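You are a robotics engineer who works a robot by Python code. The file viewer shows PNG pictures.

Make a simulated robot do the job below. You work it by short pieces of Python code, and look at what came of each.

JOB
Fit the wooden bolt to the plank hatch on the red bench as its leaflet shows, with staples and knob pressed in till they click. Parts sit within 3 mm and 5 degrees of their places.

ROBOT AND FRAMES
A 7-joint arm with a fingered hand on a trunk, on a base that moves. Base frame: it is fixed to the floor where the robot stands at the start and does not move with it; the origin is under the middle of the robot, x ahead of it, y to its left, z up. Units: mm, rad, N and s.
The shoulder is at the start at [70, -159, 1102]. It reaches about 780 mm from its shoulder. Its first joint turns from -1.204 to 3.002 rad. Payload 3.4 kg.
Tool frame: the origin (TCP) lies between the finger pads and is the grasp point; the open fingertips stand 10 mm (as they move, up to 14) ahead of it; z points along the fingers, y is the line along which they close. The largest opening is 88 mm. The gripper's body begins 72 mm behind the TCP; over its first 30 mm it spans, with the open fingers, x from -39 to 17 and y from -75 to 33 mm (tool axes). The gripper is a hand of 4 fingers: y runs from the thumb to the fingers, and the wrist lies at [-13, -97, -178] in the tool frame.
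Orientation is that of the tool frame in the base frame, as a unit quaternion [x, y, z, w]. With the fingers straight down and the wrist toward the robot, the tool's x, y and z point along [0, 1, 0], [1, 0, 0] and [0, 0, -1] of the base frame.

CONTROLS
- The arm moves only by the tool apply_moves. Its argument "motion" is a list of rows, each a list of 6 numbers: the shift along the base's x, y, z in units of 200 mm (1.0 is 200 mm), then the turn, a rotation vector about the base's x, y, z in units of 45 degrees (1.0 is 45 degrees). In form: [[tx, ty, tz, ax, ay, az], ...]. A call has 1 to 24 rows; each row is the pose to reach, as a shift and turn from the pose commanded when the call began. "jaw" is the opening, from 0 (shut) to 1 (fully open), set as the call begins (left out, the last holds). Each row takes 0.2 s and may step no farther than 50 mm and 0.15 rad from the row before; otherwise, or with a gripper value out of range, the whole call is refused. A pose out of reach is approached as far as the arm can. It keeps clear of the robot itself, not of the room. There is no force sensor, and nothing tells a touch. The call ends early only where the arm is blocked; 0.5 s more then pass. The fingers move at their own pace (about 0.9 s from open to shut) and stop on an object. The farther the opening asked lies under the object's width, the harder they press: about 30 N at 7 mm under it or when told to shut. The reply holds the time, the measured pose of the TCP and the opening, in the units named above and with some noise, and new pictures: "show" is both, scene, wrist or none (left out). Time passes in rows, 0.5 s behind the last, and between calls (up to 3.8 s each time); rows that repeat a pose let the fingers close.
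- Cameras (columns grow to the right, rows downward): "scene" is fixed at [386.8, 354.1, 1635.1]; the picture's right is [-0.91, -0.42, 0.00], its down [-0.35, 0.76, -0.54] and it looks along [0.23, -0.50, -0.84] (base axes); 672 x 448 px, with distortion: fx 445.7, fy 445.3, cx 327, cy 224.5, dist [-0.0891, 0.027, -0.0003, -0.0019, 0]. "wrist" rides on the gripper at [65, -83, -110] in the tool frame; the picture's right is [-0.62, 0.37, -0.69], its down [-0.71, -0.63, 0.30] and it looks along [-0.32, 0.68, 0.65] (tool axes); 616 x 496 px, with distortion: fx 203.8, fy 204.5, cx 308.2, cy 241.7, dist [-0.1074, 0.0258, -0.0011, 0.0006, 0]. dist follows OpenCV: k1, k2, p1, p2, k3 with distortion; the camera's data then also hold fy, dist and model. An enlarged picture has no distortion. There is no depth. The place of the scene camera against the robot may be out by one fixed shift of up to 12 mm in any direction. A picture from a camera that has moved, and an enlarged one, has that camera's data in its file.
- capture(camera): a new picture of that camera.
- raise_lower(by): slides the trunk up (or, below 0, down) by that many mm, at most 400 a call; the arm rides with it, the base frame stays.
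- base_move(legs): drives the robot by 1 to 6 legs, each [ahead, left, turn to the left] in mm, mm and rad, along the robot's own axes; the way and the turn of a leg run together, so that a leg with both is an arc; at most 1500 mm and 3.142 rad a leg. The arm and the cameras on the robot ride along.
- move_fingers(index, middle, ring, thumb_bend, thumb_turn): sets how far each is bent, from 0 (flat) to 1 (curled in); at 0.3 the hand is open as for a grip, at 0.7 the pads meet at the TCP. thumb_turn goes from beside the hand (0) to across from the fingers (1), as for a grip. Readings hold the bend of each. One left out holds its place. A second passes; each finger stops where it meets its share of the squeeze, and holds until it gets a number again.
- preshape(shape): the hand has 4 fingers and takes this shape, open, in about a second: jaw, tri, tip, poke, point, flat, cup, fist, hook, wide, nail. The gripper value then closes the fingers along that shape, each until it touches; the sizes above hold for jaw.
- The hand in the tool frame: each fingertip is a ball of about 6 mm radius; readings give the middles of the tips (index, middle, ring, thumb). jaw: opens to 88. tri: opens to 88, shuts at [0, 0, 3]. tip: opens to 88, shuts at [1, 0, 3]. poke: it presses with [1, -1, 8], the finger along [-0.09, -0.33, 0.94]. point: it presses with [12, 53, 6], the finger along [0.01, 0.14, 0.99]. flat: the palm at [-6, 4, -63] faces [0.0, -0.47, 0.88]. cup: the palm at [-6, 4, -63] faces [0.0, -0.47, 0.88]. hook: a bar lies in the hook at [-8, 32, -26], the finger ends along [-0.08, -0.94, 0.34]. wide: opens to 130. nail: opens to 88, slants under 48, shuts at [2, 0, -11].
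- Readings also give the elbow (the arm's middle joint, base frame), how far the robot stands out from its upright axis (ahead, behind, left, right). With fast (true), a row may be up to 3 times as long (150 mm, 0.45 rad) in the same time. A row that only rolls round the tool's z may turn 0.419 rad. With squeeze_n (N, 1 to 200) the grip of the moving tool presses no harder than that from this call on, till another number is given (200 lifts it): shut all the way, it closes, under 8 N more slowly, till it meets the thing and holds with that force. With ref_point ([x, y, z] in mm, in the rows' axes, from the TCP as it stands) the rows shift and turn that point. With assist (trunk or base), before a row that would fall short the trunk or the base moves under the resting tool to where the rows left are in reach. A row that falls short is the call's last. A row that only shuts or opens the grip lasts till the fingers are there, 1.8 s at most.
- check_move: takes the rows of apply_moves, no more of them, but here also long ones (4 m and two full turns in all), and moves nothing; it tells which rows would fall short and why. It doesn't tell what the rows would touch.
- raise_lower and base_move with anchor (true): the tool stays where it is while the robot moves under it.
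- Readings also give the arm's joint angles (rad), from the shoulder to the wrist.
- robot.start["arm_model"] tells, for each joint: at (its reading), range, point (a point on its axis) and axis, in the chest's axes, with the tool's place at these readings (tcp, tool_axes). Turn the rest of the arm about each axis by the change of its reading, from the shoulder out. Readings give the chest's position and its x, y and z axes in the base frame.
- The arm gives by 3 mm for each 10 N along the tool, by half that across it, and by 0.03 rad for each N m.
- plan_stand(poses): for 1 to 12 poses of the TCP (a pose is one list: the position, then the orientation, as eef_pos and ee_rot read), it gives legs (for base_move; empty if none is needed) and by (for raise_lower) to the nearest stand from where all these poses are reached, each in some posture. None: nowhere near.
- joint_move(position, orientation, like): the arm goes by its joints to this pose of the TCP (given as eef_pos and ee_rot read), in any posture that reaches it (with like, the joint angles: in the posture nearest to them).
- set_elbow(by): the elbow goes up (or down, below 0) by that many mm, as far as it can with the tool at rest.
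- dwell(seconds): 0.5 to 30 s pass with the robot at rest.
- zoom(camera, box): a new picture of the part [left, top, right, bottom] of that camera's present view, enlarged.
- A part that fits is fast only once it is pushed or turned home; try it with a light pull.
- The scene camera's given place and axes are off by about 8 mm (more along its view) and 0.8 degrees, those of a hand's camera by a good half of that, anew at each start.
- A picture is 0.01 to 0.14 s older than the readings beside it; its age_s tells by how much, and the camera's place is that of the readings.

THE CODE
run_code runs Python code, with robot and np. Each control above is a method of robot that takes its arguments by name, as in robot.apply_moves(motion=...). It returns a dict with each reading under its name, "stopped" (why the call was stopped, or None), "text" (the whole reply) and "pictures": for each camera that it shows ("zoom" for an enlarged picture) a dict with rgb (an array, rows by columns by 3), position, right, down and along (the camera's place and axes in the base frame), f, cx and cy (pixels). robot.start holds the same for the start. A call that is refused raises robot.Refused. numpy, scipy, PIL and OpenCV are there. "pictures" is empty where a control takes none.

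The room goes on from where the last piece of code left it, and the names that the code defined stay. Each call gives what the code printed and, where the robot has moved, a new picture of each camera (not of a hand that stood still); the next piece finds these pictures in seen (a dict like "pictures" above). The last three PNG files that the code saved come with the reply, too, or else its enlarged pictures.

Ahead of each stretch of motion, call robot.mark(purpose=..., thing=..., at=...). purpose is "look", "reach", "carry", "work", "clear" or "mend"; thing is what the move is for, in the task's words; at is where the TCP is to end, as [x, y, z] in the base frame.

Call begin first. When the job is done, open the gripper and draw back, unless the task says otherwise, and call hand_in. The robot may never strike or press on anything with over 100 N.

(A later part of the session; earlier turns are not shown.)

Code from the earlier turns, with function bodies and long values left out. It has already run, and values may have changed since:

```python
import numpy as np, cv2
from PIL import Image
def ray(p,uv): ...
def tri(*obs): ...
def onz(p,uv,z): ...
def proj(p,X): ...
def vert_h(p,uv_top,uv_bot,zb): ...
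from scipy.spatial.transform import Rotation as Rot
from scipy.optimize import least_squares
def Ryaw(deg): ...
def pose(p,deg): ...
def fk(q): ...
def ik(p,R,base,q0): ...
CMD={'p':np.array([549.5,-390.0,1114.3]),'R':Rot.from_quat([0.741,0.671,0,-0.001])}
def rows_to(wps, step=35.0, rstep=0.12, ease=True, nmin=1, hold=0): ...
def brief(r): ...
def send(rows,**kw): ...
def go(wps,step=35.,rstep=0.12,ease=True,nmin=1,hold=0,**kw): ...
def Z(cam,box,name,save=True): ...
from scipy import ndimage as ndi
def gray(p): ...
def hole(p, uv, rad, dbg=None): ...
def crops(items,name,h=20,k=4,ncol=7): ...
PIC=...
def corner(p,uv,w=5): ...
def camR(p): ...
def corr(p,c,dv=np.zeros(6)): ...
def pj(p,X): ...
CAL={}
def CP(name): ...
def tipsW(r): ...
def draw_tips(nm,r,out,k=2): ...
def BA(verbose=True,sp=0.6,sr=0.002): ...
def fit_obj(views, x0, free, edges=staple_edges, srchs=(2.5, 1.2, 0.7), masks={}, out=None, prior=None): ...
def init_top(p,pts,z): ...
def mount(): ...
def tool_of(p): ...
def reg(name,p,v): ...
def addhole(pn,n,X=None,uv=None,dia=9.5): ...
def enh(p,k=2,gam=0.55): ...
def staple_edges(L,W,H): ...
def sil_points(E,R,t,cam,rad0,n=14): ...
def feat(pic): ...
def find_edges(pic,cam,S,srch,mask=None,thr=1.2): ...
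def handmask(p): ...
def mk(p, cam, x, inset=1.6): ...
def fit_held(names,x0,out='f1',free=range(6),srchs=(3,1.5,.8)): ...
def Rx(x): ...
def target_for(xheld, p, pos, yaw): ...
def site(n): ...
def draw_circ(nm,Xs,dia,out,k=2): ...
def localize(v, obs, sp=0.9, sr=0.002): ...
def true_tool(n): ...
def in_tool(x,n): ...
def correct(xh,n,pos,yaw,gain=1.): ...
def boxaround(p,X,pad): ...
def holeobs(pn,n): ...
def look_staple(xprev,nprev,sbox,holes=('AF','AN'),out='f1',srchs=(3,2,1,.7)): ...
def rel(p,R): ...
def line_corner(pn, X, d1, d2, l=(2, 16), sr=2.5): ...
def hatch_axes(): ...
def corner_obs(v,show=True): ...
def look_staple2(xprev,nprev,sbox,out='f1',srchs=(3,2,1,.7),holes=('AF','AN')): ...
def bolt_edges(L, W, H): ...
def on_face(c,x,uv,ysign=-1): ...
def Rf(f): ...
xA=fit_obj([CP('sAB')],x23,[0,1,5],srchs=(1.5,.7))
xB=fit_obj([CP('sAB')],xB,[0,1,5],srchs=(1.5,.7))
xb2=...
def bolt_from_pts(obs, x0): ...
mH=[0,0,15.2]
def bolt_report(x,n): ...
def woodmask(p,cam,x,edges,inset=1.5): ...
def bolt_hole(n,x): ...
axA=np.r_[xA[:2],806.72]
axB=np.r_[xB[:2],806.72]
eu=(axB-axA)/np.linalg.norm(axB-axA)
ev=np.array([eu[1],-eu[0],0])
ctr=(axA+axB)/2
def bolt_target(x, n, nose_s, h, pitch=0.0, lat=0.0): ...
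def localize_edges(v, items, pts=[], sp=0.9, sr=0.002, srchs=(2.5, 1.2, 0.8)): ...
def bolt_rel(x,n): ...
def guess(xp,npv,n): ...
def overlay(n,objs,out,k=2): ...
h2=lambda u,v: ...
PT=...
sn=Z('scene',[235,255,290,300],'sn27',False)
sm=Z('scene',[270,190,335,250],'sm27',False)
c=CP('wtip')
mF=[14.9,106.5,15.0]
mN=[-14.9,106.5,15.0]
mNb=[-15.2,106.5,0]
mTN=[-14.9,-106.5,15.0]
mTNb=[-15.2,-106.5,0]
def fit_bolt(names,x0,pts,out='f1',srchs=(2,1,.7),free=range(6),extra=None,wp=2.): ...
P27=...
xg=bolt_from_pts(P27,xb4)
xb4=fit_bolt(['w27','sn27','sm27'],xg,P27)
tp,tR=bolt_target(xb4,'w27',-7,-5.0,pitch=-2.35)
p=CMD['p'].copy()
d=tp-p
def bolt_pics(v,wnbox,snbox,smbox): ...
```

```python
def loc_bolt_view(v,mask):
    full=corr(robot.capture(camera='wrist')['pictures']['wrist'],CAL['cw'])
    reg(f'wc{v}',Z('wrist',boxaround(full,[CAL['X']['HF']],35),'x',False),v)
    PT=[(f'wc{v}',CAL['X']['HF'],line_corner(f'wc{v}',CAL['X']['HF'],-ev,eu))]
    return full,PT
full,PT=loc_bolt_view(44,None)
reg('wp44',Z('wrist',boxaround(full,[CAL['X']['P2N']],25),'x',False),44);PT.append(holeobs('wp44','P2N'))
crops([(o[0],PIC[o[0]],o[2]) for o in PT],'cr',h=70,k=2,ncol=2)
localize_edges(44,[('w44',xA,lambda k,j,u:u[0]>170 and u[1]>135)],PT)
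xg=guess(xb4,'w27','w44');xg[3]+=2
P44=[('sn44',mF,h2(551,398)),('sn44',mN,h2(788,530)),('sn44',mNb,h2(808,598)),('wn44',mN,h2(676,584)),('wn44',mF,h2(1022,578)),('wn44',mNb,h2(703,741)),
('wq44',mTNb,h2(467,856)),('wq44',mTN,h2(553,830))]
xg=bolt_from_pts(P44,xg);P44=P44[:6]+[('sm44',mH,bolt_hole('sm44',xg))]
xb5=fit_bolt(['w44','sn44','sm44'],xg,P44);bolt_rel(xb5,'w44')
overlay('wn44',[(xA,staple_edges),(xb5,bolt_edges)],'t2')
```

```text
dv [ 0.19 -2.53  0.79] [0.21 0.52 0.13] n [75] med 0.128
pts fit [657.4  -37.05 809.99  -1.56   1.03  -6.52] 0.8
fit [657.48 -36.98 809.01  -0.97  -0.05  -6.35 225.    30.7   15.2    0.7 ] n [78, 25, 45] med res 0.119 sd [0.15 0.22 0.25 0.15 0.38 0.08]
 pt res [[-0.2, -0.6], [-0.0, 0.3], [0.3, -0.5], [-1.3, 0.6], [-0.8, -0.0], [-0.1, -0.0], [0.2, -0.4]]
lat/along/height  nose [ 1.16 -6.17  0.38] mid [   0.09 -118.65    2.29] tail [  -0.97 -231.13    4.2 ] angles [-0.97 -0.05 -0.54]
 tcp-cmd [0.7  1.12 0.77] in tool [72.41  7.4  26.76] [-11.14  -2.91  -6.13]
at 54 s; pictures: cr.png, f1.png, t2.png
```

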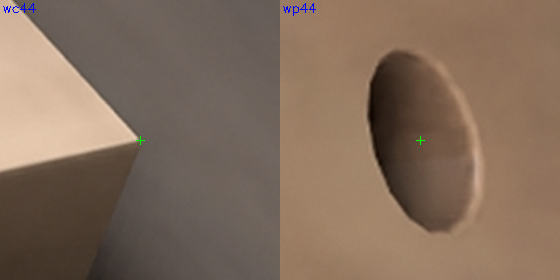

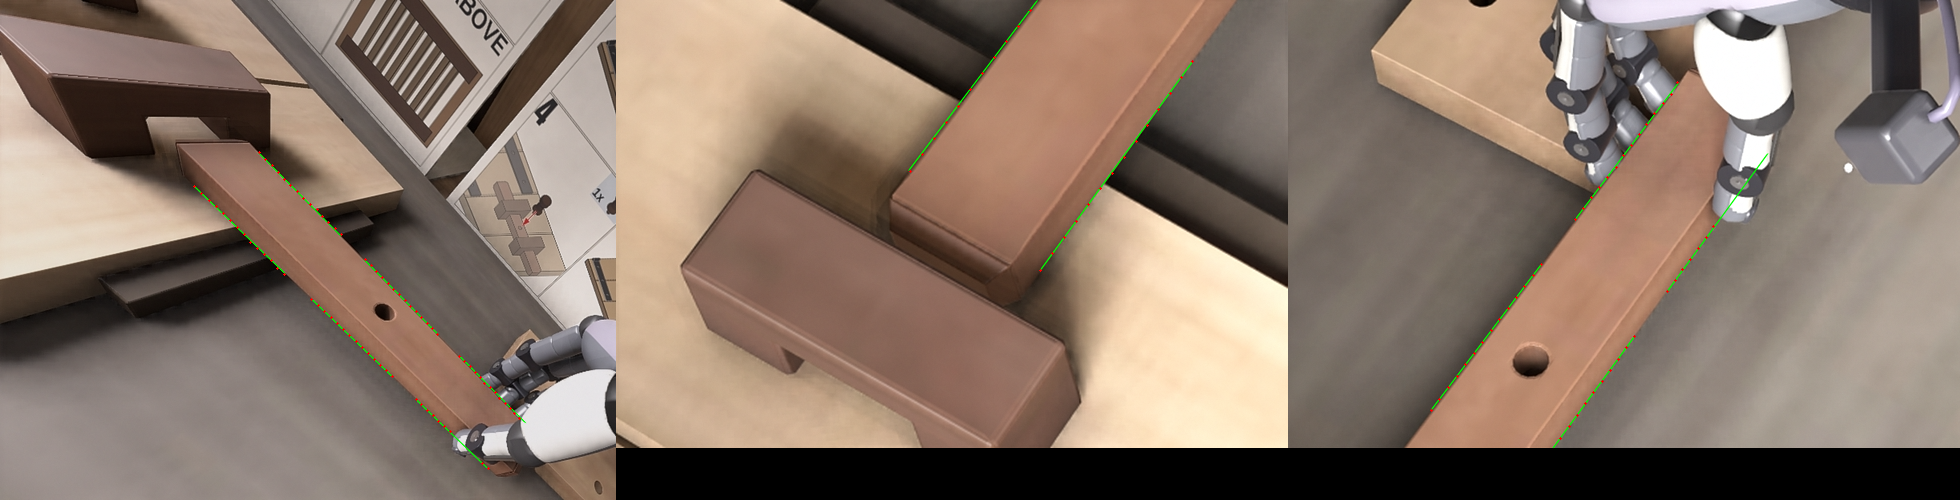

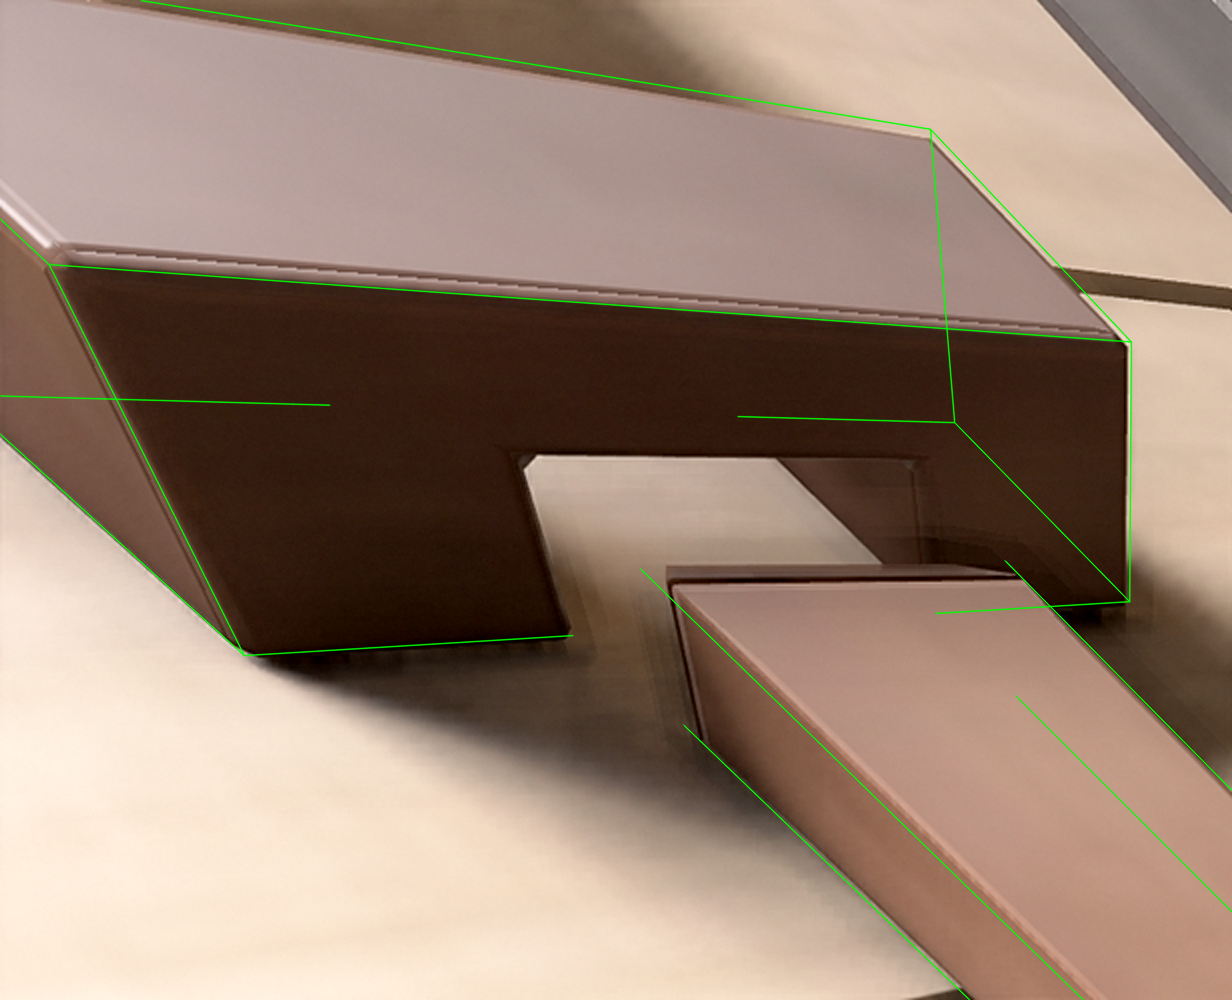

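```python
tR=Rot.from_euler('z',0.5,degrees=True)*CMD['R'];p=CMD['p']+0.55*ev+[0,0,-1.0]
robot.mark(purpose='work',thing='bolt',at=list(p+75*eu))
r=send([rel(p+s*eu,tR) for s in (2,7,14,23,35,49,63,75)],show='both')
v=45
reg('w45',Z('wrist',[30,5,340,330],'x',False),45);reg('s45',Z('scene',[205,225,320,350],'s45'),'S')
reg('sn45',Z('scene',[210,285,275,340],'x',False),'S');Image.fromarray(enh(PIC['sn45'],2,0.8)).save('t2.png')
```

```text
t 56.2 stopped None pos [657.4, -36.1, 821.9] cmd [658.17 -39.62 820.68] rot err deg [-0.32  0.14 -0.2 ] open 23.7
 q [2.096, 0.391, 0.595, 2.066, 0.681, 0.625, -0.97] elbow [474.3, -253.6, 1213.1] chest [190.0, 24.8, 1101.9] tips [[4.9, 19.2, 4.7], [-10.4, 17.5, 5.1], [-24.0, 15.5, -0.5], [-1.2, -18.9, 5.2]]
at 56 s; pictures: scene, wrist, s45.png, t2.png
```

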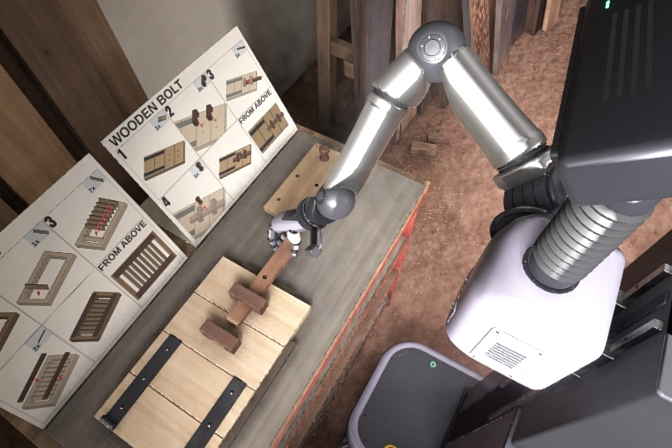

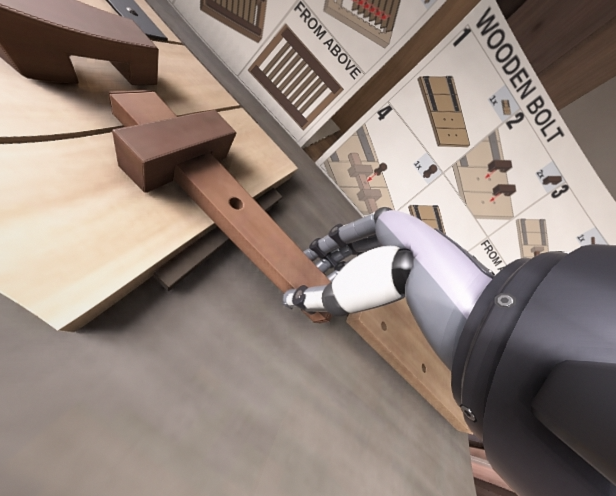

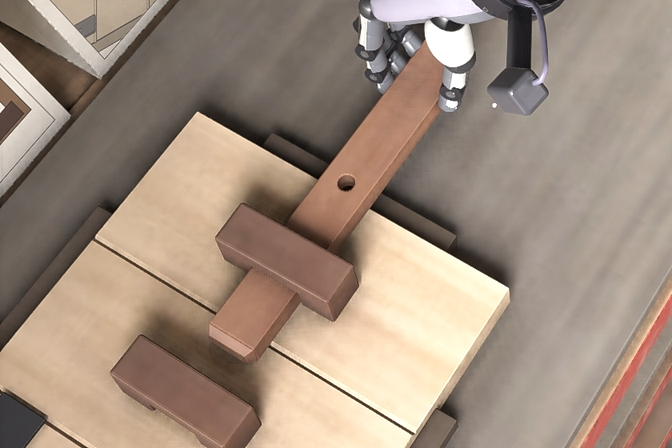

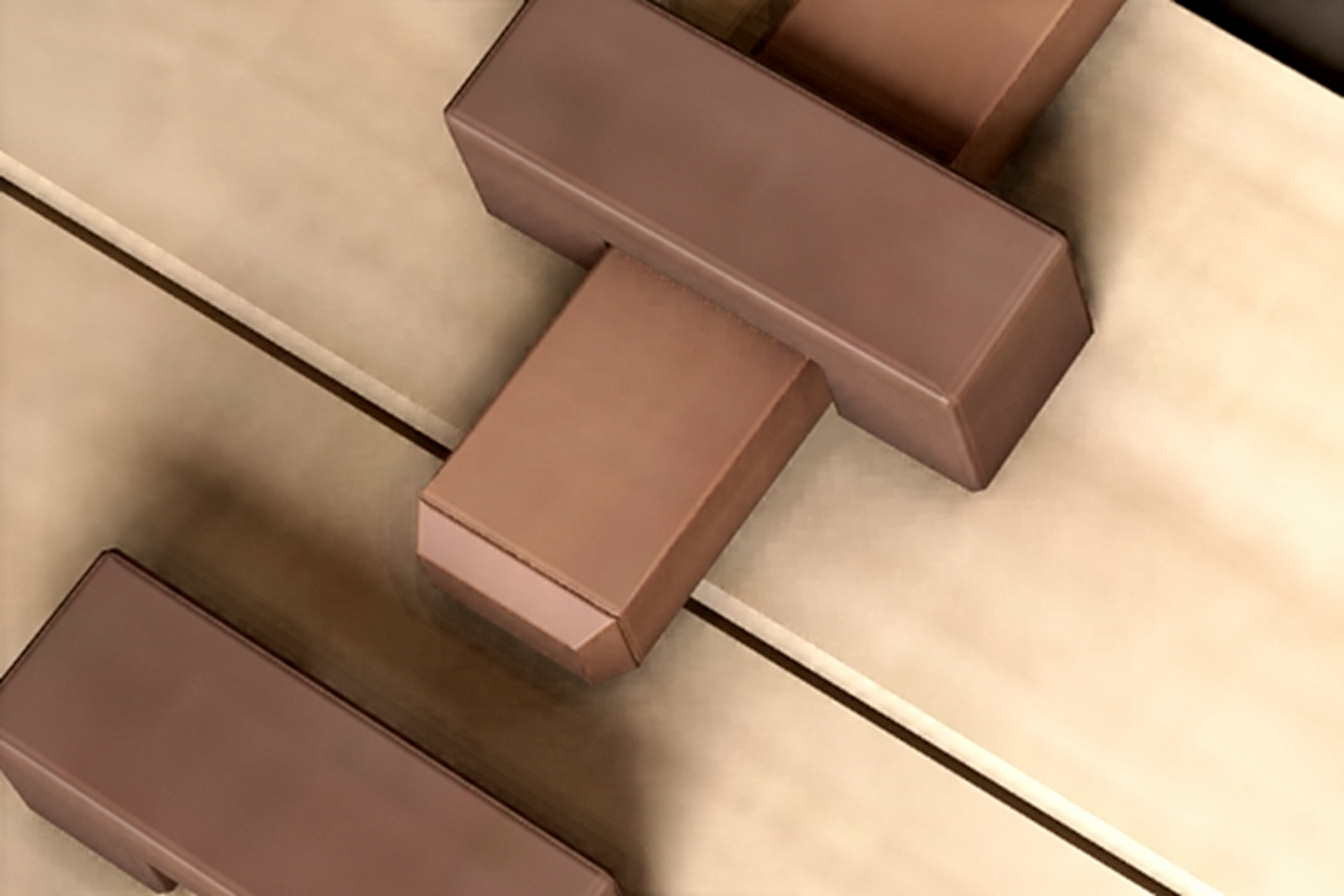

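```python
def lah(X): d=X-axA;return np.array([d@ev,d@eu+13,d[2]])
ztop=806.72+15.9
F=onz(CP('sn45'),h2(420,497),ztop);N=onz(CP('sn45'),h2(620,617),ztop);print('nose',lah((F+N)/2))
c,e=hole(PIC['s45'],(346,182),18);Hh=onz(CP('s45'),c,ztop+0.7);print('hole',lah(Hh))
print('staples',fit_obj([CP('s45')],xA,[0,1,5],srchs=(1.5,.7))[:2]-xA[:2])
```

```text
nose [-0.09 63.52 15.9 ]
hole [ -0.77 -42.88  16.6 ]
fit [670.73  93.95 807.95   0.4    0.06  -5.15  76.    25.8   28.8    1.5 ] n [97] med res 0.071 sd [0.08 0.06 0.1 ]
staples [ 0.02 -0.05]
at 56 s; pictures: none, as the robot has not moved
```

```python
p=CMD['p']+0.8*ev+[0,0,-0.3];tR=CMD['R']
robot.mark(purpose='work',thing='bolt',at=list(p+96*eu))
r=send([rel(p+s*eu,tR) for s in (7,16,25,36,52,70,86,96)],show='both')
reg('s46',Z('scene',[190,270,285,365],'s46'),'S');reg('w46',Z('wrist',[130,110,350,330],'w46'),46)
c=CP('s46');uv=pj(c,ctr-4*eu+[0,0,15.9])[0];cc,e=hole(PIC['s46'],uv,28);print(lah(onz(c,cc,ztop)))
```

```text
t 58.6 stopped None pos [668.6, 60.0, 822.7] cmd [668.68  55.81 820.38] rot err deg [-0.32  0.14 -0.2 ] open 24.0
 q [2.026, 0.108, 0.74, 1.894, 0.885, 0.695, -0.958] elbow [499.8, -178.8, 1206.1] chest [190.1, 25.0, 1102.2] tips [[4.9, 19.2, 4.7], [-10.4, 17.5, 5.1], [-24.0, 15.5, -0.5], [-1.2, -19.6, 4.9]]
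[ 0.42 51.83 15.9 ]
at 59 s; pictures: scene, wrist, s46.png, w46.png
```

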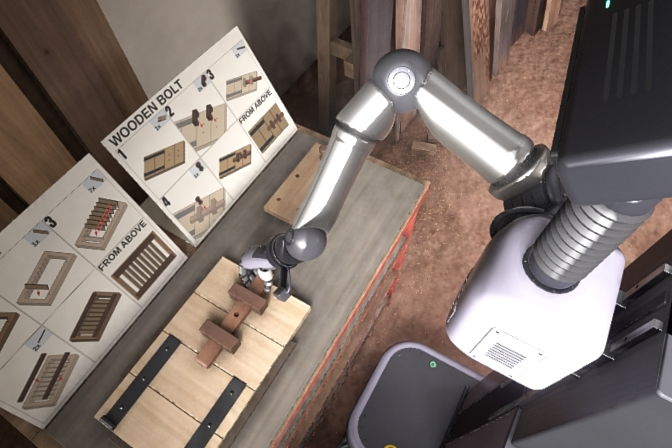

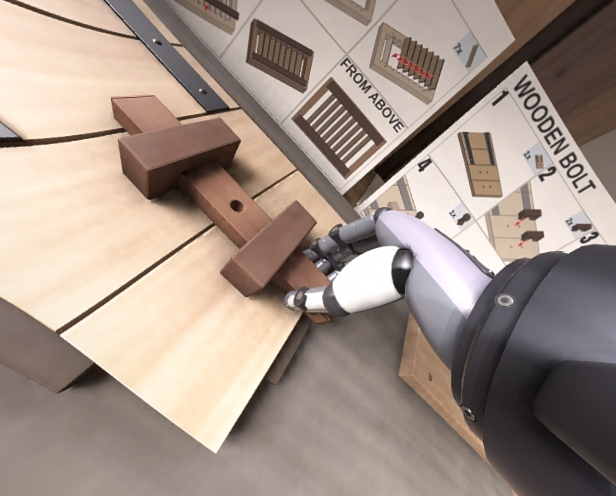

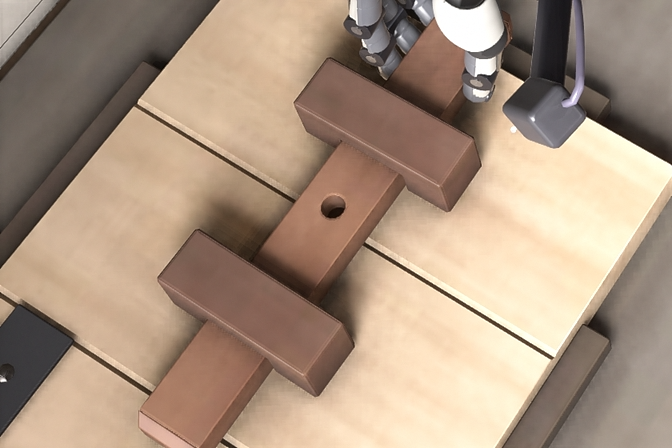

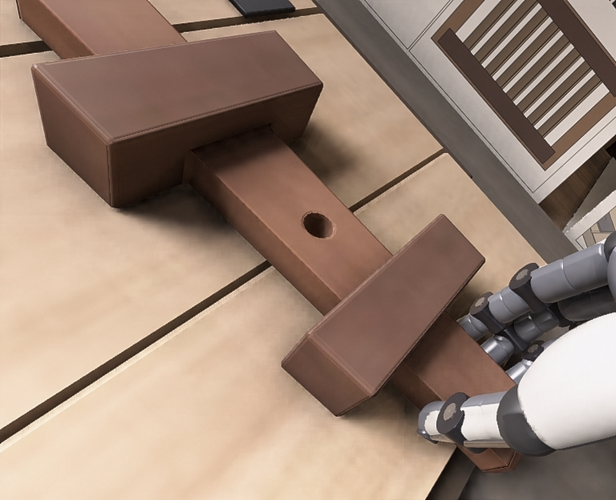

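```python
p=CMD['p'].copy()
robot.mark(purpose='work',thing='bolt',at=list(p+6.2*eu))
r=send([rel(p+s*eu+[0,0,-0.5],CMD['R']) for s in (3.5,6.2)],show='none')
reg('s47',Z('scene',[205,290,265,340],'s47'),'S')
c=CP('s47');uv=pj(c,ctr+[0,0,15.9])[0];cc,e=hole(PIC['s47'],uv,42);print(lah(onz(c,cc,ztop)),lah(ctr))
```

```text
t 59.5 stopped None pos [668.4, 62.1, 822.1] cmd [669.31  61.98 819.88] rot err deg [-0.24  0.06 -0.21] open 24.0
 q [2.021, 0.094, 0.745, 1.885, 0.892, 0.698, -0.956] elbow [501.3, -173.2, 1204.1] chest [189.9, 24.8, 1102.2] tips [[4.9, 19.2, 4.7], [-10.4, 17.5, 5.1], [-24.0, 15.5, -0.5], [-1.2, -19.6, 4.9]]
[ 0.05 56.15 15.9 ] [-0.   58.03  0.  ]
at 60 s; pictures: scene, wrist, s47.png
```

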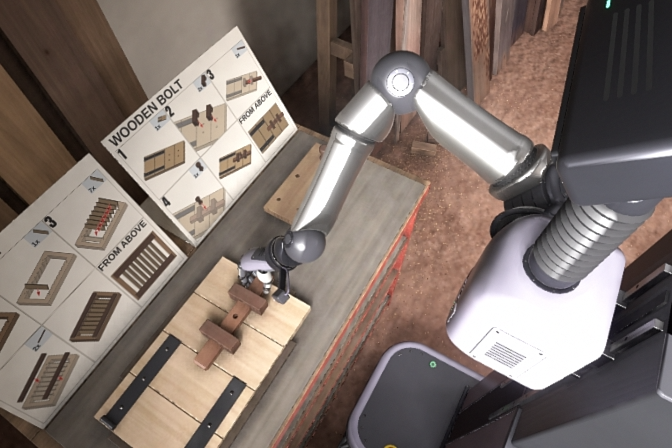

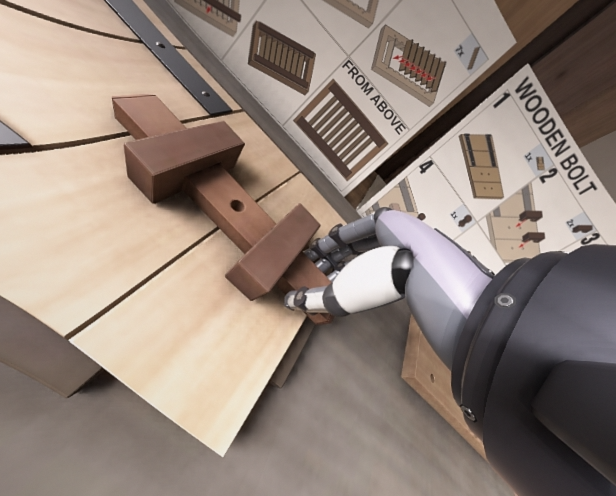

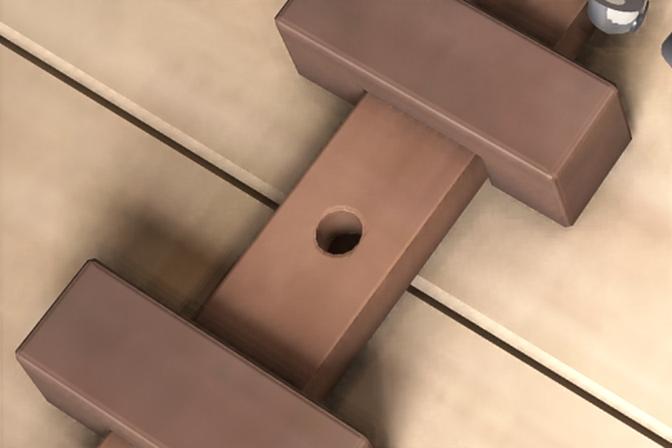

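```python
def check_bolt(tag):
    reg('s'+tag,Z('scene',[192,272,280,362],'x',False),'S');c=CP('s'+tag)
    a=fit_obj([c],xA,[0,1,5],srchs=(1.5,.7));b=fit_obj([c],xB,[0,1,5],srchs=(1.5,.7))
    reg('sh'+tag,Z('scene',[215,300,260,335],'x',False),'S');c=CP('sh'+tag)
    cc,e=hole(PIC['sh'+tag],pj(c,ctr+[0,0,15.9])[0],55);Hh=onz(c,cc,ztop)
    mid=(a[:3]+b[:3])/2;print('hole - midway: lat',round((Hh-mid)@ev,2),'along',round((Hh-mid)@eu,2),'hatch moved',mid[:2]-ctr[:2]);return Hh,mid,a,b
Hh,mid,a,b=check_bolt('48')
d=(mid-Hh)@eu
robot.mark(purpose='work',thing='bolt',at=list(CMD['p']+d*eu))
r=send([rel(CMD['p']+d*eu,CMD['R'])],show='none')
Hh,mid,a,b=check_bolt('49')
```

```text
fit [670.99  94.54 807.95   0.4    0.06  -5.05  76.    25.8   28.8    1.5 ] n [97] med res 0.057 sd [0.07 0.05 0.1 ]
fit [680.03 184.18 808.14  -0.16   0.1   -6.73  76.    25.8   28.8    1.5 ] n [96] med res 0.076 sd [0.08 0.05 0.1 ]
hole - midway: lat -0.24 along -2.52 hatch moved [0.25 0.55]
t 60.2 stopped None pos [668.2, 65.3, 822.8] cmd [669.56  64.48 819.88] rot err deg [-0.32  0.14 -0.2 ] open 24.1
 q [2.021, 0.087, 0.749, 1.88, 0.897, 0.7, -0.956] elbow [502.3, -167.4, 1205.3] chest [189.8, 24.8, 1102.2] tips [[4.9, 19.2, 4.7], [-10.4, 17.5, 5.1], [-24.0, 15.5, -0.5], [-1.2, -19.6, 4.9]]
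fit [671.    94.53 807.95   0.4    0.06  -5.07  76.    25.8   28.8    1.5 ] n [97] med res 0.055 sd [0.07 0.05 0.1 ]
fit [680.03 184.18 808.14  -0.16   0.1   -6.72  76.    25.8   28.8    1.5 ] n [96] med res 0.099 sd [0.09 0.05 0.1 ]
hole - midway: lat -0.47 along 0.02 hatch moved [0.25 0.55]
at 60 s; pictures: scene, wrist, 217_zoom.png, 219_zoom.png, 220_zoom.png
```

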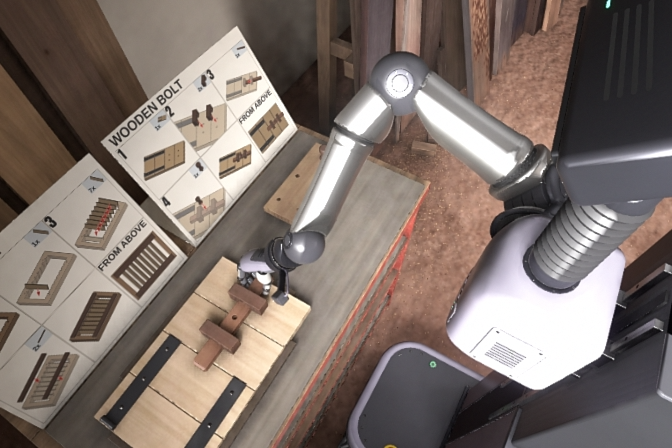

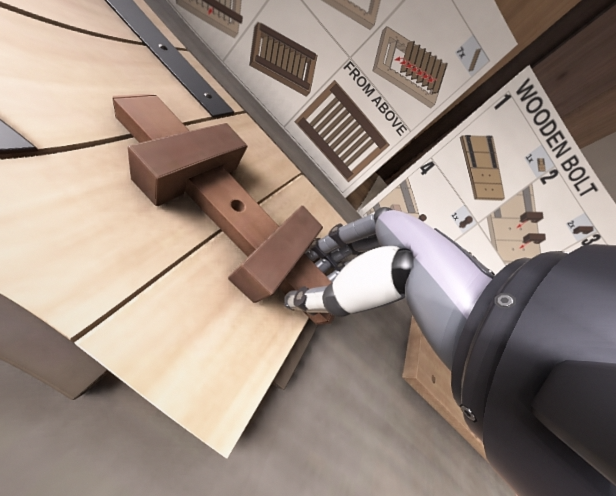

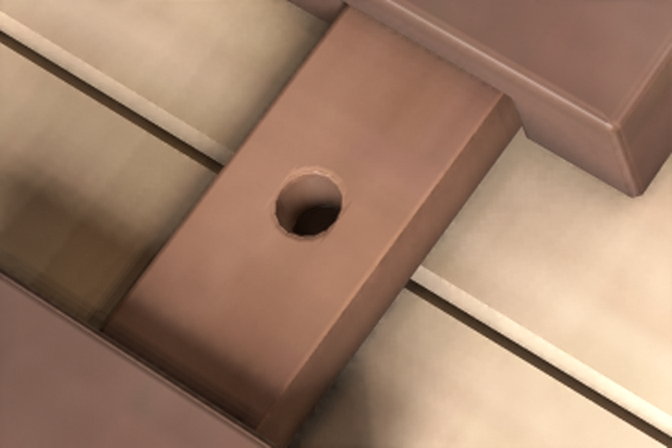

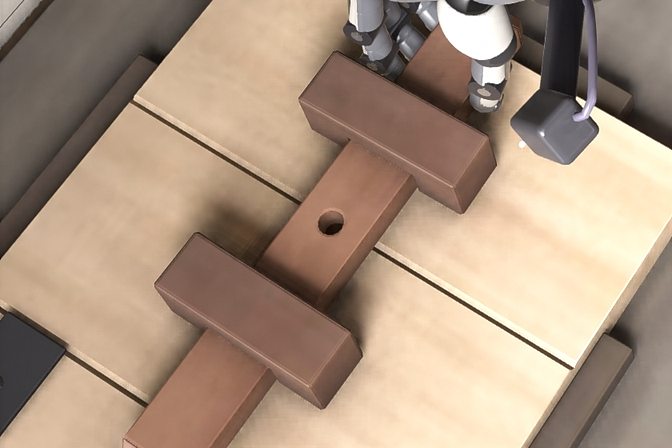

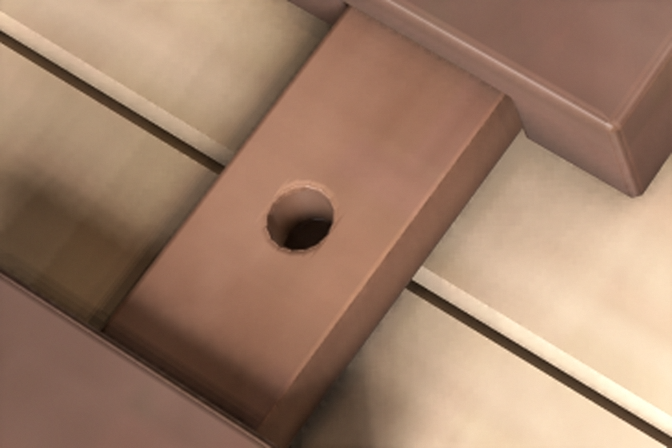

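```python
HM=np.r_[(mid-ctr)[:2],0]
for k in ['AF','AN','BF','BN','HN','HF']: CAL['X'][k]=CAL['X'][k]+HM
xA,xB=a,b;ctr=ctr+HM;axA=axA+HM;axB=axB+HM
# knob: x = [x,y,z,rx,ry, rb,zb, rw,zw1,zw2, rh,zh1,zh2, rt,zt]
def kprof(x):
    rb,zb,rw,z1,z2,rh,zh1,zh2,rt,zt=x[5:15]
    return [(rb,0),(rb,zb),(rw,z1),(rw,z2),(rh,zh1),(rh,zh2),((rh+rt)/2+0.21*(rh-rt),(zh2+zt)/2+0.21*(zt-zh2)),(rt,zt)]
TH=np.linspace(0,2*np.pi,96,endpoint=False)
def kpts(x,sub=4):
    pr=np.array(kprof(x));t=np.linspace(0,len(pr)-1,(len(pr)-1)*sub+1);r=np.interp(t,range(len(pr)),pr[:,0]);z=np.interp(t,range(len(pr)),pr[:,1])
    P=np.stack([r[:,None]*np.cos(TH),r[:,None]*np.sin(TH),z[:,None]+0*TH],-1)
    return (P.reshape(-1,3)@Rot.from_euler('xy',x[3:5],degrees=True).as_matrix().T+x[:3]).reshape(len(r),-1,3)
from scipy.spatial import cKDTree
def koutline(c,x):
    P=kpts(x);U=pj(c,P.reshape(-1,3)).reshape(P.shape[0],-1,2);lo=U.reshape(-1,2).min(0)-3;k=6
    m=np.zeros(np.int32((U.reshape(-1,2).max(0)+3-lo)*k)[::-1],np.uint8)
    for i in range(len(U)-1): cv2.fillConvexPoly(m,cv2.convexHull(np.int32(np.round((U[i:i+2].reshape(-1,2)-lo)*k))),1)
    C=max(cv2.findContours(m,cv2.RETR_EXTERNAL,cv2.CHAIN_APPROX_NONE)[0],key=len)[:,0]/k+lo
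    n=len(C);idx=np.linspace(0,n,110,endpoint=False).astype(int);w=max(6,n//150);T=C[(idx+w)%n]-C[idx-w];T/=np.linalg.norm(T,axis=1)[:,None];N=np.c_[-T[:,1],T[:,0]]
    if np.mean(np.sum(N*(C[idx]-C.mean(0)),1))<0: N=-N
    _,j=cKDTree(U.reshape(-1,2)).query(C[idx]);return j,U.reshape(-1,2)[j],N,C
def fit_knob(names,x0,free,srchs=(2.5,1.5,1,.7),out='f1',prior=None,maskf=None):
    x=np.array(x0,float);free=list(free);V=[CP(n) for n in names];F=[feat(v) for v in V];HMk=[handmask(v) for v in V]
    for sr in srchs:
        D=[]
        for vi,(c,im,hm) in enumerate(zip(V,F,HMk)):
            j,U,N,_=koutline(c,x);sc_=c['f']/np.linalg.norm(x[:3]-c['position']);ts=np.arange(-sr*sc_-1,sr*sc_+1,.25);M=[]
            for jj,u,nn in zip(j,U,N):
                q=np.int32(np.round(u-nn*max(sr,1.3)*sc_))
                if not(6<u[0]<hm.shape[1]-6 and 6<u[1]<hm.shape[0]-6) or hm[np.clip(q[1],0,hm.shape[0]-1),np.clip(q[0],0,hm.shape[1]-1)]: continue
                if maskf and maskf(vi,u): continue
                tg=np.array([-nn[1],nn[0]]);pr=0
                for a_ in (-1.5,0,1.5):
                    q=u+a_*tg+ts[:,None]*nn;pr=pr+np.array([ndi.map_coordinates(im[...,k],[q[:,1],q[:,0]],order=1,mode='nearest') for k in range(3)])/3
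                g=np.linalg.norm(np.gradient(pr,.25,axis=1),axis=0);pk=[i for i in range(1,len(g)-1) if g[i]>=g[i-1] and g[i]>g[i+1] and g[i]>max(1.2,.7*g.max())]
                if pk: M.append((jj,*(u+ts[pk[-1]]*nn),*nn))
            D.append((np.array(M),sc_))
        def f(y):
            z=x.copy();z[free]=y;P=kpts(z).reshape(-1,3)
            o=[np.sum((pj(c,P[M[:,0].astype(int)])-M[:,1:3])*M[:,3:5],1)/s_ for c,(M,s_) in zip(V,D)]
            o.append(0.02*(z-np.array(x0))[free])
            if prior: o.append(np.array(prior(z)))
            return np.concatenate(o)
        s=least_squares(f,x[free],loss='cauchy',f_scale=.2);x[free]=s.x
    print('knob',x,'n',[len(m) for m,_ in D],'med',np.median(np.abs(s.fun)).round(3),'sd',0.3*np.sqrt(np.diag(np.linalg.pinv(s.jac.T@s.jac)))[:5])
    if out:
        ims=[]
        for c,(M,_) in zip(V,D):
            im=c['rgb'].copy();cv2.polylines(im,[np.int32(koutline(c,x)[3]*16)],True,(0,255,0),1,cv2.LINE_AA,4)
            for m in M: cv2.circle(im,tuple(np.int32(np.round(m[1:3]))),1,(255,0,0),-1)
            ims.append(np.pad(im,((0,500-im.shape[0]),(0,0),(0,0))))
        Image.fromarray(np.hstack(ims)).save(out+'.png')
    return x
localize(30,[holeobs('w16','P1N'),holeobs('wb','bh')])
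k0=onz(CP('s_k'),(330,206),805.5);print(k0)
xk=fit_knob(['s_k','wks','wk'],np.r_[k0,0,0,12,1.5,9,12,17,12.5,25,33,9,37],[0,1,2]+list(range(5,15)),srchs=(3,3,2,1.5,1,.7))
```

```text
dv [ 1.16 -0.8   0.76] [-0.02  0.   -0.13] cost 2.3
[ 695.27 -311.49  805.5 ]
knob [ 695.47 -311.34  804.7     0.      0.     12.01    2.73    8.82    9.97   18.7    12.53   26.28   34.79    8.59   37.83] n [110, 107, 110] med 0.124 sd [0.06 0.03 0.11 0.06 0.5 ]
at 60 s; pictures: f1.png
```

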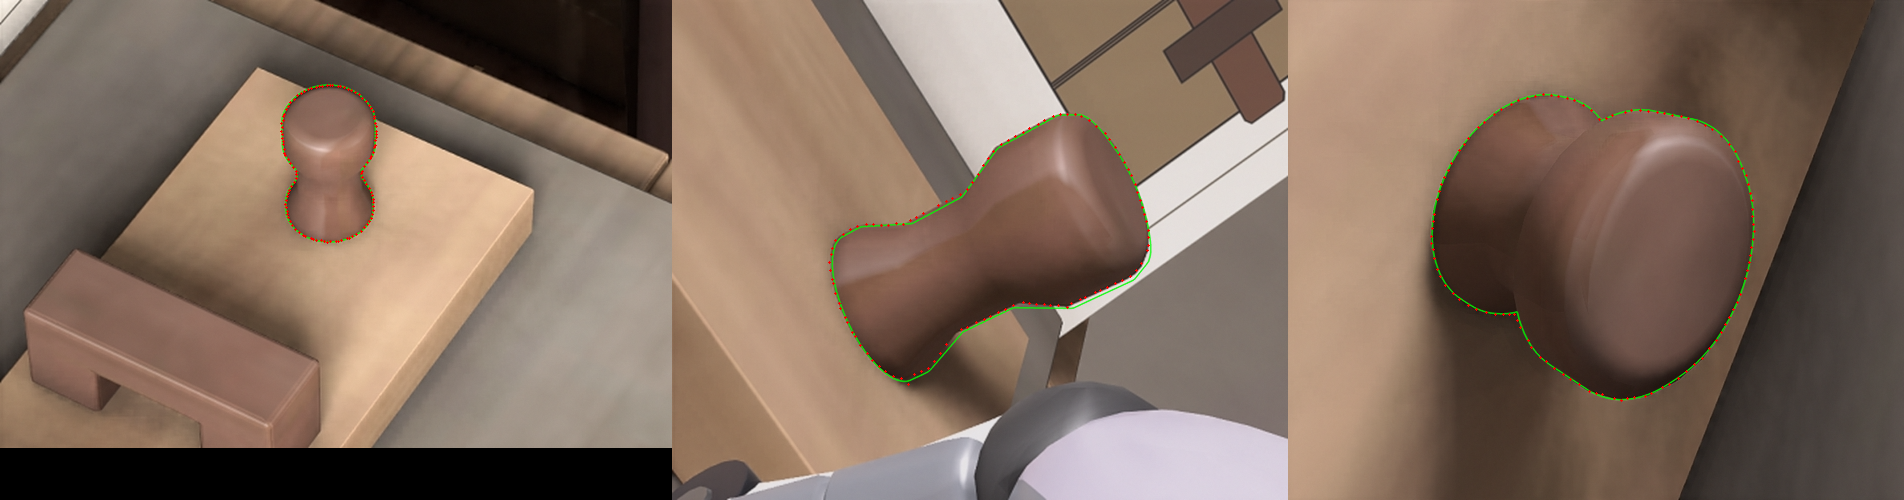

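```python
p=CMD['p'].copy();R0=CMD['R'];Rg=Ryaw(8.);rv=(Rg*R0.inv()).as_rotvec()
g=xk[:3]+Rg.apply([1.5,0,0])+[0.5,-0.8,34.8];print(g)
robot.mark(purpose='clear',thing='bolt',at=list(p+[0,0,32]-6*eu))
r=send([rel(p+[0,0,z]-s*eu,R0) for z,s in ((0,0),(0,0),(6,1),(18,3),(32,6))],jaw=0.58,show='none')
wps=[(np.r_[p[:2]+(g-p)[:2]*0.15,876],Rot.from_rotvec(.2*rv)*R0),(g+[-1,25,42],Rg),(g+[0,0,26],Rg)]
rows=rows_to(wps,step=42,ease=False)+[rel(g+[0,0,z],Rg) for z in (14,6,1.5)]
ck=robot.check_move(motion=rows)['text'];print(ck)
if 'every row' in ck:
    robot.mark(purpose='reach',thing='knob',at=list(g+[0,0,1.5]))
    r=send(rows,squeeze_n=22,show='both')
    reg('w50',Z('wrist',[235,225,345,335],'w50'),50);reg('s50',Z('scene',[295,120,360,175],'s50'),'S')
    Hh,mid,a,b=check_bolt('50b')
```

```text
[ 695.76 -310.66  839.5 ]
t 62.6 stopped None pos [668.1, 61.3, 854.1] cmd [668.96  58.51 851.88] rot err deg [-0.32  0.14 -0.2 ] open 53.1
 q [2.124, 0.115, 0.757, 1.927, 0.997, 0.674, -1.018] elbow [489.3, -175.1, 1232.7] chest [189.9, 25.0, 1102.2] tips [[4.5, 30.8, 3.3], [-9.3, 32.2, 4.2], [-23.0, 31.8, 0.3], [-0.9, -32.4, 2.2]]
every row is in reach
fingertips at the last pose, as now bent (base frame): [[725.0, -300.0, 839.0], [728.0, -314.0, 838.0], [730.0, -328.0, 842.0], [662.0, -314.0, 839.0]]
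t 66.2 stopped None pos [693.3, -309.7, 843.0] cmd [ 695.76 -310.66  841.  ] rot err deg [-0.09  0.08  0.03] open 53.1
 q [2.361, 0.628, -0.021, 1.742, 0.833, -0.059, -1.648] elbow [402.4, -319.3, 1243.2] chest [189.5, 22.7, 1101.2] tips [[4.5, 30.8, 3.3], [-9.3, 32.2, 4.2], [-23.0, 31.8, 0.3], [-0.9, -32.4, 2.2]]
fit [670.99  94.53 807.95   0.4    0.06  -5.06  76.    25.8   28.8    1.5 ] n [97] med res 0.063 sd [0.07 0.06 0.1 ]
fit [680.03 184.19 808.14  -0.16   0.1   -6.75  76.    25.8   28.8    1.5 ] n [96] med res 0.08 sd [0.08 0.05 0.09]
hole - midway: lat -0.38 along 0.01 hatch moved [-0.    0.01]
at 66 s; pictures: scene, wrist, w50.png, s50.png
```

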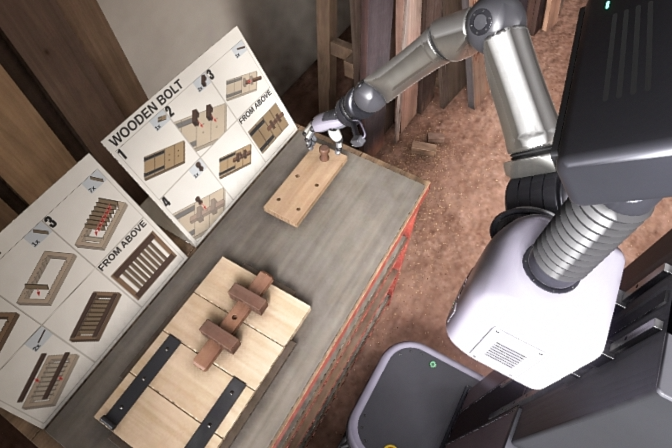

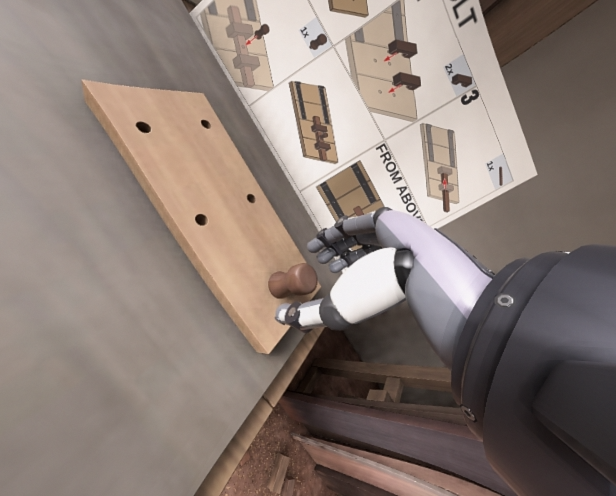

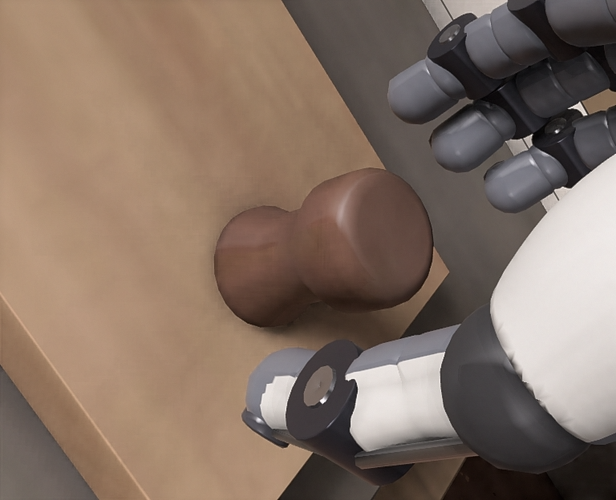

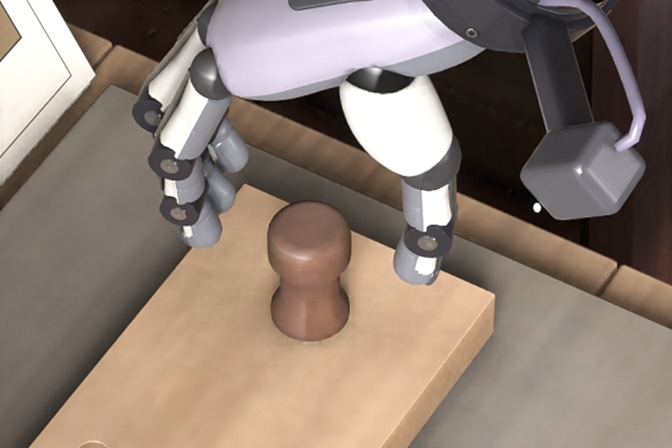

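```python
reg('wp50',Z('wrist',[185,180,270,240],'x',False),50)
localize(50,[holeobs('wp50','P2N'),holeobs('wp50','P2F')])
xk=fit_knob(['s50','w50','wk','s_k'],xk,[0,1,2]+list(range(5,15)),srchs=(2,1.5,1,.7),out=None)
xk1=fit_knob(['w50'],xk,[0,1,2],out='f1')
t,R=true_tool('w50');print(t-CMD['p'],R.inv().apply(xk[:3]-t),R.inv().apply(xk1[:3]-t))
HB=Hh.copy();print(HB)
```

```text
dv [ 0.3  -0.07  0.27] [-0.   -0.03  0.02] cost 0.19
knob [ 695.4  -311.38  804.99    0.      0.     12.02    2.34    9.05    9.68   18.86   12.48   26.05   34.55   10.39   36.65] n [110, 110, 110, 110] med 0.081 sd [0.04 0.03 0.12 0.05 0.37]
knob [ 695.66 -311.5   804.72    0.      0.     12.02    2.34    9.05    9.68   18.86   12.48   26.05   34.55   10.39   36.65] n [110] med 0.067 sd [0.2  0.12 0.26]
[-1.97  1.45  1.23] [-2.4   1.24 37.25] [-2.55  1.48 37.51]
[675.14 139.4  822.62]
at 66 s; pictures: f1.png
```

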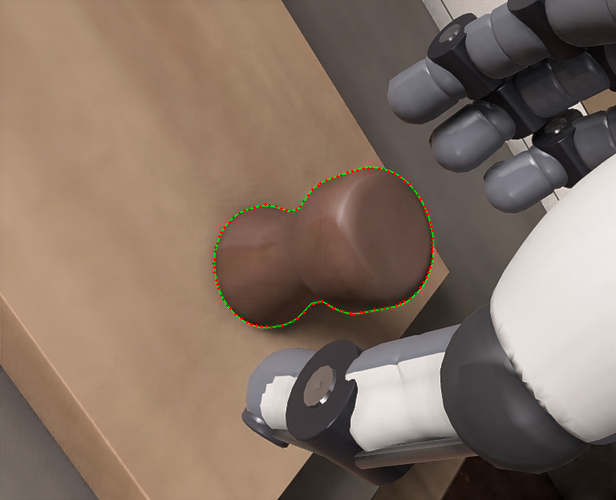

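```python
tp=CMD['p']+R.apply([-0.7,1.0,0])+[0,0,-2.3]
robot.mark(purpose='reach',thing='knob',at=list(tp))
r=send([rel(tp,CMD['R'])],jaw=0.38,show='none')
r=robot.move_fingers(index=0.66,middle=0.66,thumb_bend=0.68,thumb_turn=1.0);brief(r);print(r['bend'])
reg('w51',Z('wrist',[245,235,335,325],'w51',False),51);reg('s51',Z('scene',[295,120,360,175],'s51'),'S')
reg('wp51',Z('wrist',[185,180,270,240],'x',False),51)
localize(51,[holeobs('wp51','P2N'),holeobs('wp51','P2F')])
def knob_rep(x,n):
    t,R=true_tool(n);ax=Rot.from_euler('xy',x[3:5],degrees=True).apply([0,0,1])
    print('tcp-cmd',t-CMD['p'],'knob base in tool',R.inv().apply(x[:3]-t),'axis in tool deg',np.degrees(R.inv().apply(-ax)[:2]))
xk2=fit_knob(['w51','s51'],xk,[0,1,2,3,4]);knob_rep(xk2,'w51')
```

```text
t 66.9 stopped None pos [694.9, -309.3, 840.0] cmd [ 696.85 -311.21  838.71] rot err deg [ 0.09 -0.08  0.03] open 36.8
 q [2.347, 0.63, -0.014, 1.728, 0.831, -0.061, -1.648] elbow [408.0, -321.6, 1241.7] chest [189.5, 22.7, 1101.2] tips [[4.8, 23.7, 3.7], [-8.7, 24.9, 3.1], [-22.9, 23.8, 0.0], [0.4, -24.7, 3.1]]
t 68.0 stopped None pos [695.7, -310.9, 842.1] cmd [ 696.85 -311.21  838.71] rot err deg [0.   0.   0.03] open 14.8
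 q [2.351, 0.627, -0.019, 1.73, 0.831, -0.065, -1.646] elbow [407.0, -323.2, 1240.0] chest [188.6, 23.8, 1101.7] tips [[6.1, 15.9, 5.0], [-10.2, 14.9, 4.9], [-22.9, 23.8, 0.0], [-1.1, -13.0, 3.9]]
[0.58, 0.6, 0.54, 0.69, 1.0]
dv [-1.33  0.14 -0.74] [0.   0.07 0.01] cost 1.67
knob [ 696.29 -311.59  805.79    0.2     3.9    12.02    2.34    9.05    9.68   18.86   12.48   26.05   34.55   10.39   36.65] n [80, 88] med 0.089 sd [0.11 0.12 0.15 0.31 0.41]
tcp-cmd [-2.29  1.09  3.14] knob base in tool [-1.71  1.5  36.06] axis in tool deg [ 0.73 -3.84]
at 68 s; pictures: scene, wrist, s51.png, f1.png
```

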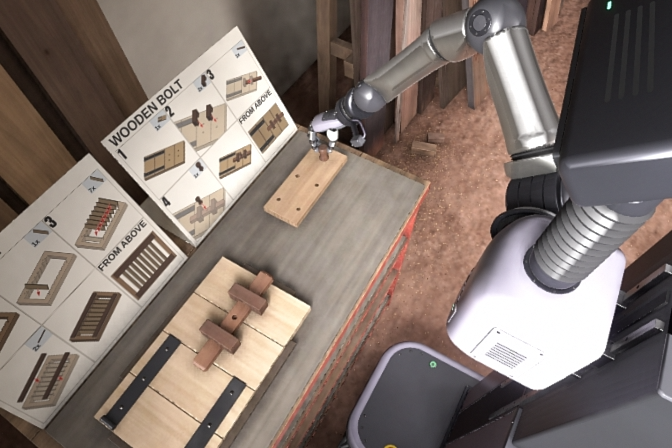

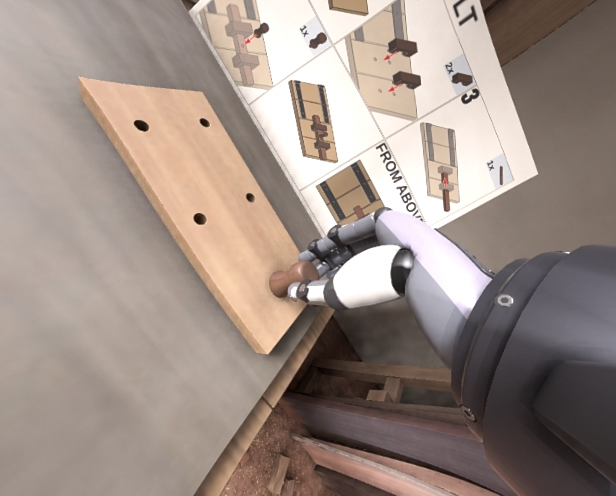

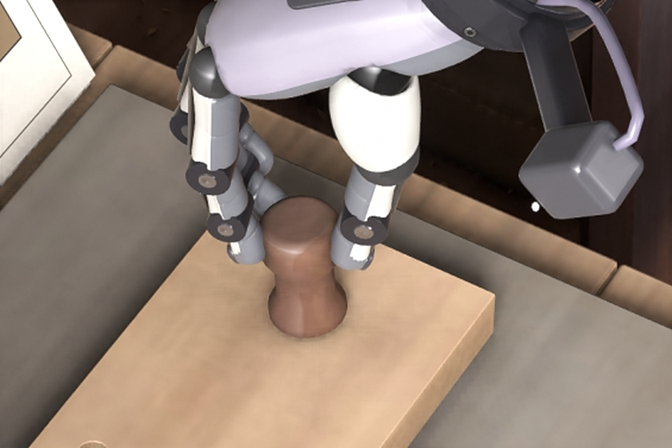

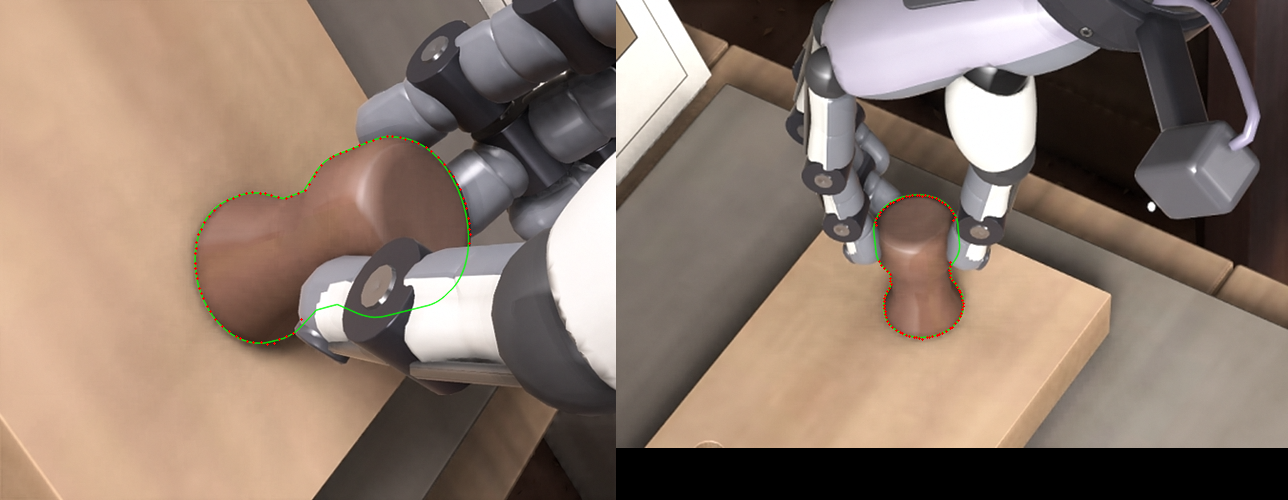

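```python
p=CMD['p'].copy()
robot.mark(purpose='carry',thing='knob',at=list(p+[0,0,40]))
r=send([[0,0,z/200,0,0,0] for z in (5,12,24,40)],show='none')
def kguess(xp,npv,n):
    t0,R0=true_tool(npv);t,R=true_tool(n);D=R*R0.inv();x=xp.copy();x[:3]=t+D.apply(xp[:3]-t0)
    ax=D.apply(Rot.from_euler('xy',xp[3:5],degrees=True).apply([0,0,1]));x[3]=np.degrees(np.arcsin(-ax[1]));x[4]=np.degrees(np.arctan2(ax[0],ax[2]));return x
reg('w52',Z('wrist',[245,235,335,325],'x',False),52);reg('s52',Z('scene',[295,110,360,165],'x',False),'S')
full=corr(robot.capture(camera='wrist')['pictures']['wrist'],CAL['cw'])
reg('wp52',Z('wrist',boxaround(full,[CAL['X']['P2N'],CAL['X']['P2F']],18),'x',False),52)
localize(52,[holeobs('wp52','P2N'),holeobs('wp52','P2F')])
xk3=fit_knob(['w52','s52'],kguess(xk2,'w51','w52'),[0,1,2,3,4],srchs=(4,3,2,1,.7));knob_rep(xk3,'w52')
```

```text
t 69.4 stopped None pos [696.8, -311.8, 881.3] cmd [ 696.85 -311.21  878.71] rot err deg [ 0.09 -0.08  0.03] open 14.8
 q [2.454, 0.483, -0.145, 1.756, 0.963, -0.185, -1.655] elbow [408.9, -288.5, 1277.2] chest [190.4, 22.8, 1103.7] tips [[6.1, 15.9, 5.0], [-10.6, 14.8, 4.2], [-22.9, 23.8, 0.0], [-2.6, -13.0, 3.8]]
dv [ 0.01 -0.28 -0.4 ] [-0.02  0.02  0.03] cost 0.28
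knob [ 697.74 -313.5   843.54   -0.14    3.83   12.02    2.34    9.05    9.68   18.86   12.48   26.05   34.55   10.39   36.65] n [82, 85] med 0.15 sd [0.14 0.15 0.17 0.34 0.46]
tcp-cmd [-1.06  0.11  1.68] knob base in tool [-2.66  1.56 36.85] axis in tool deg [ 0.39 -3.88]
at 69 s; pictures: scene, wrist, f1.png
```

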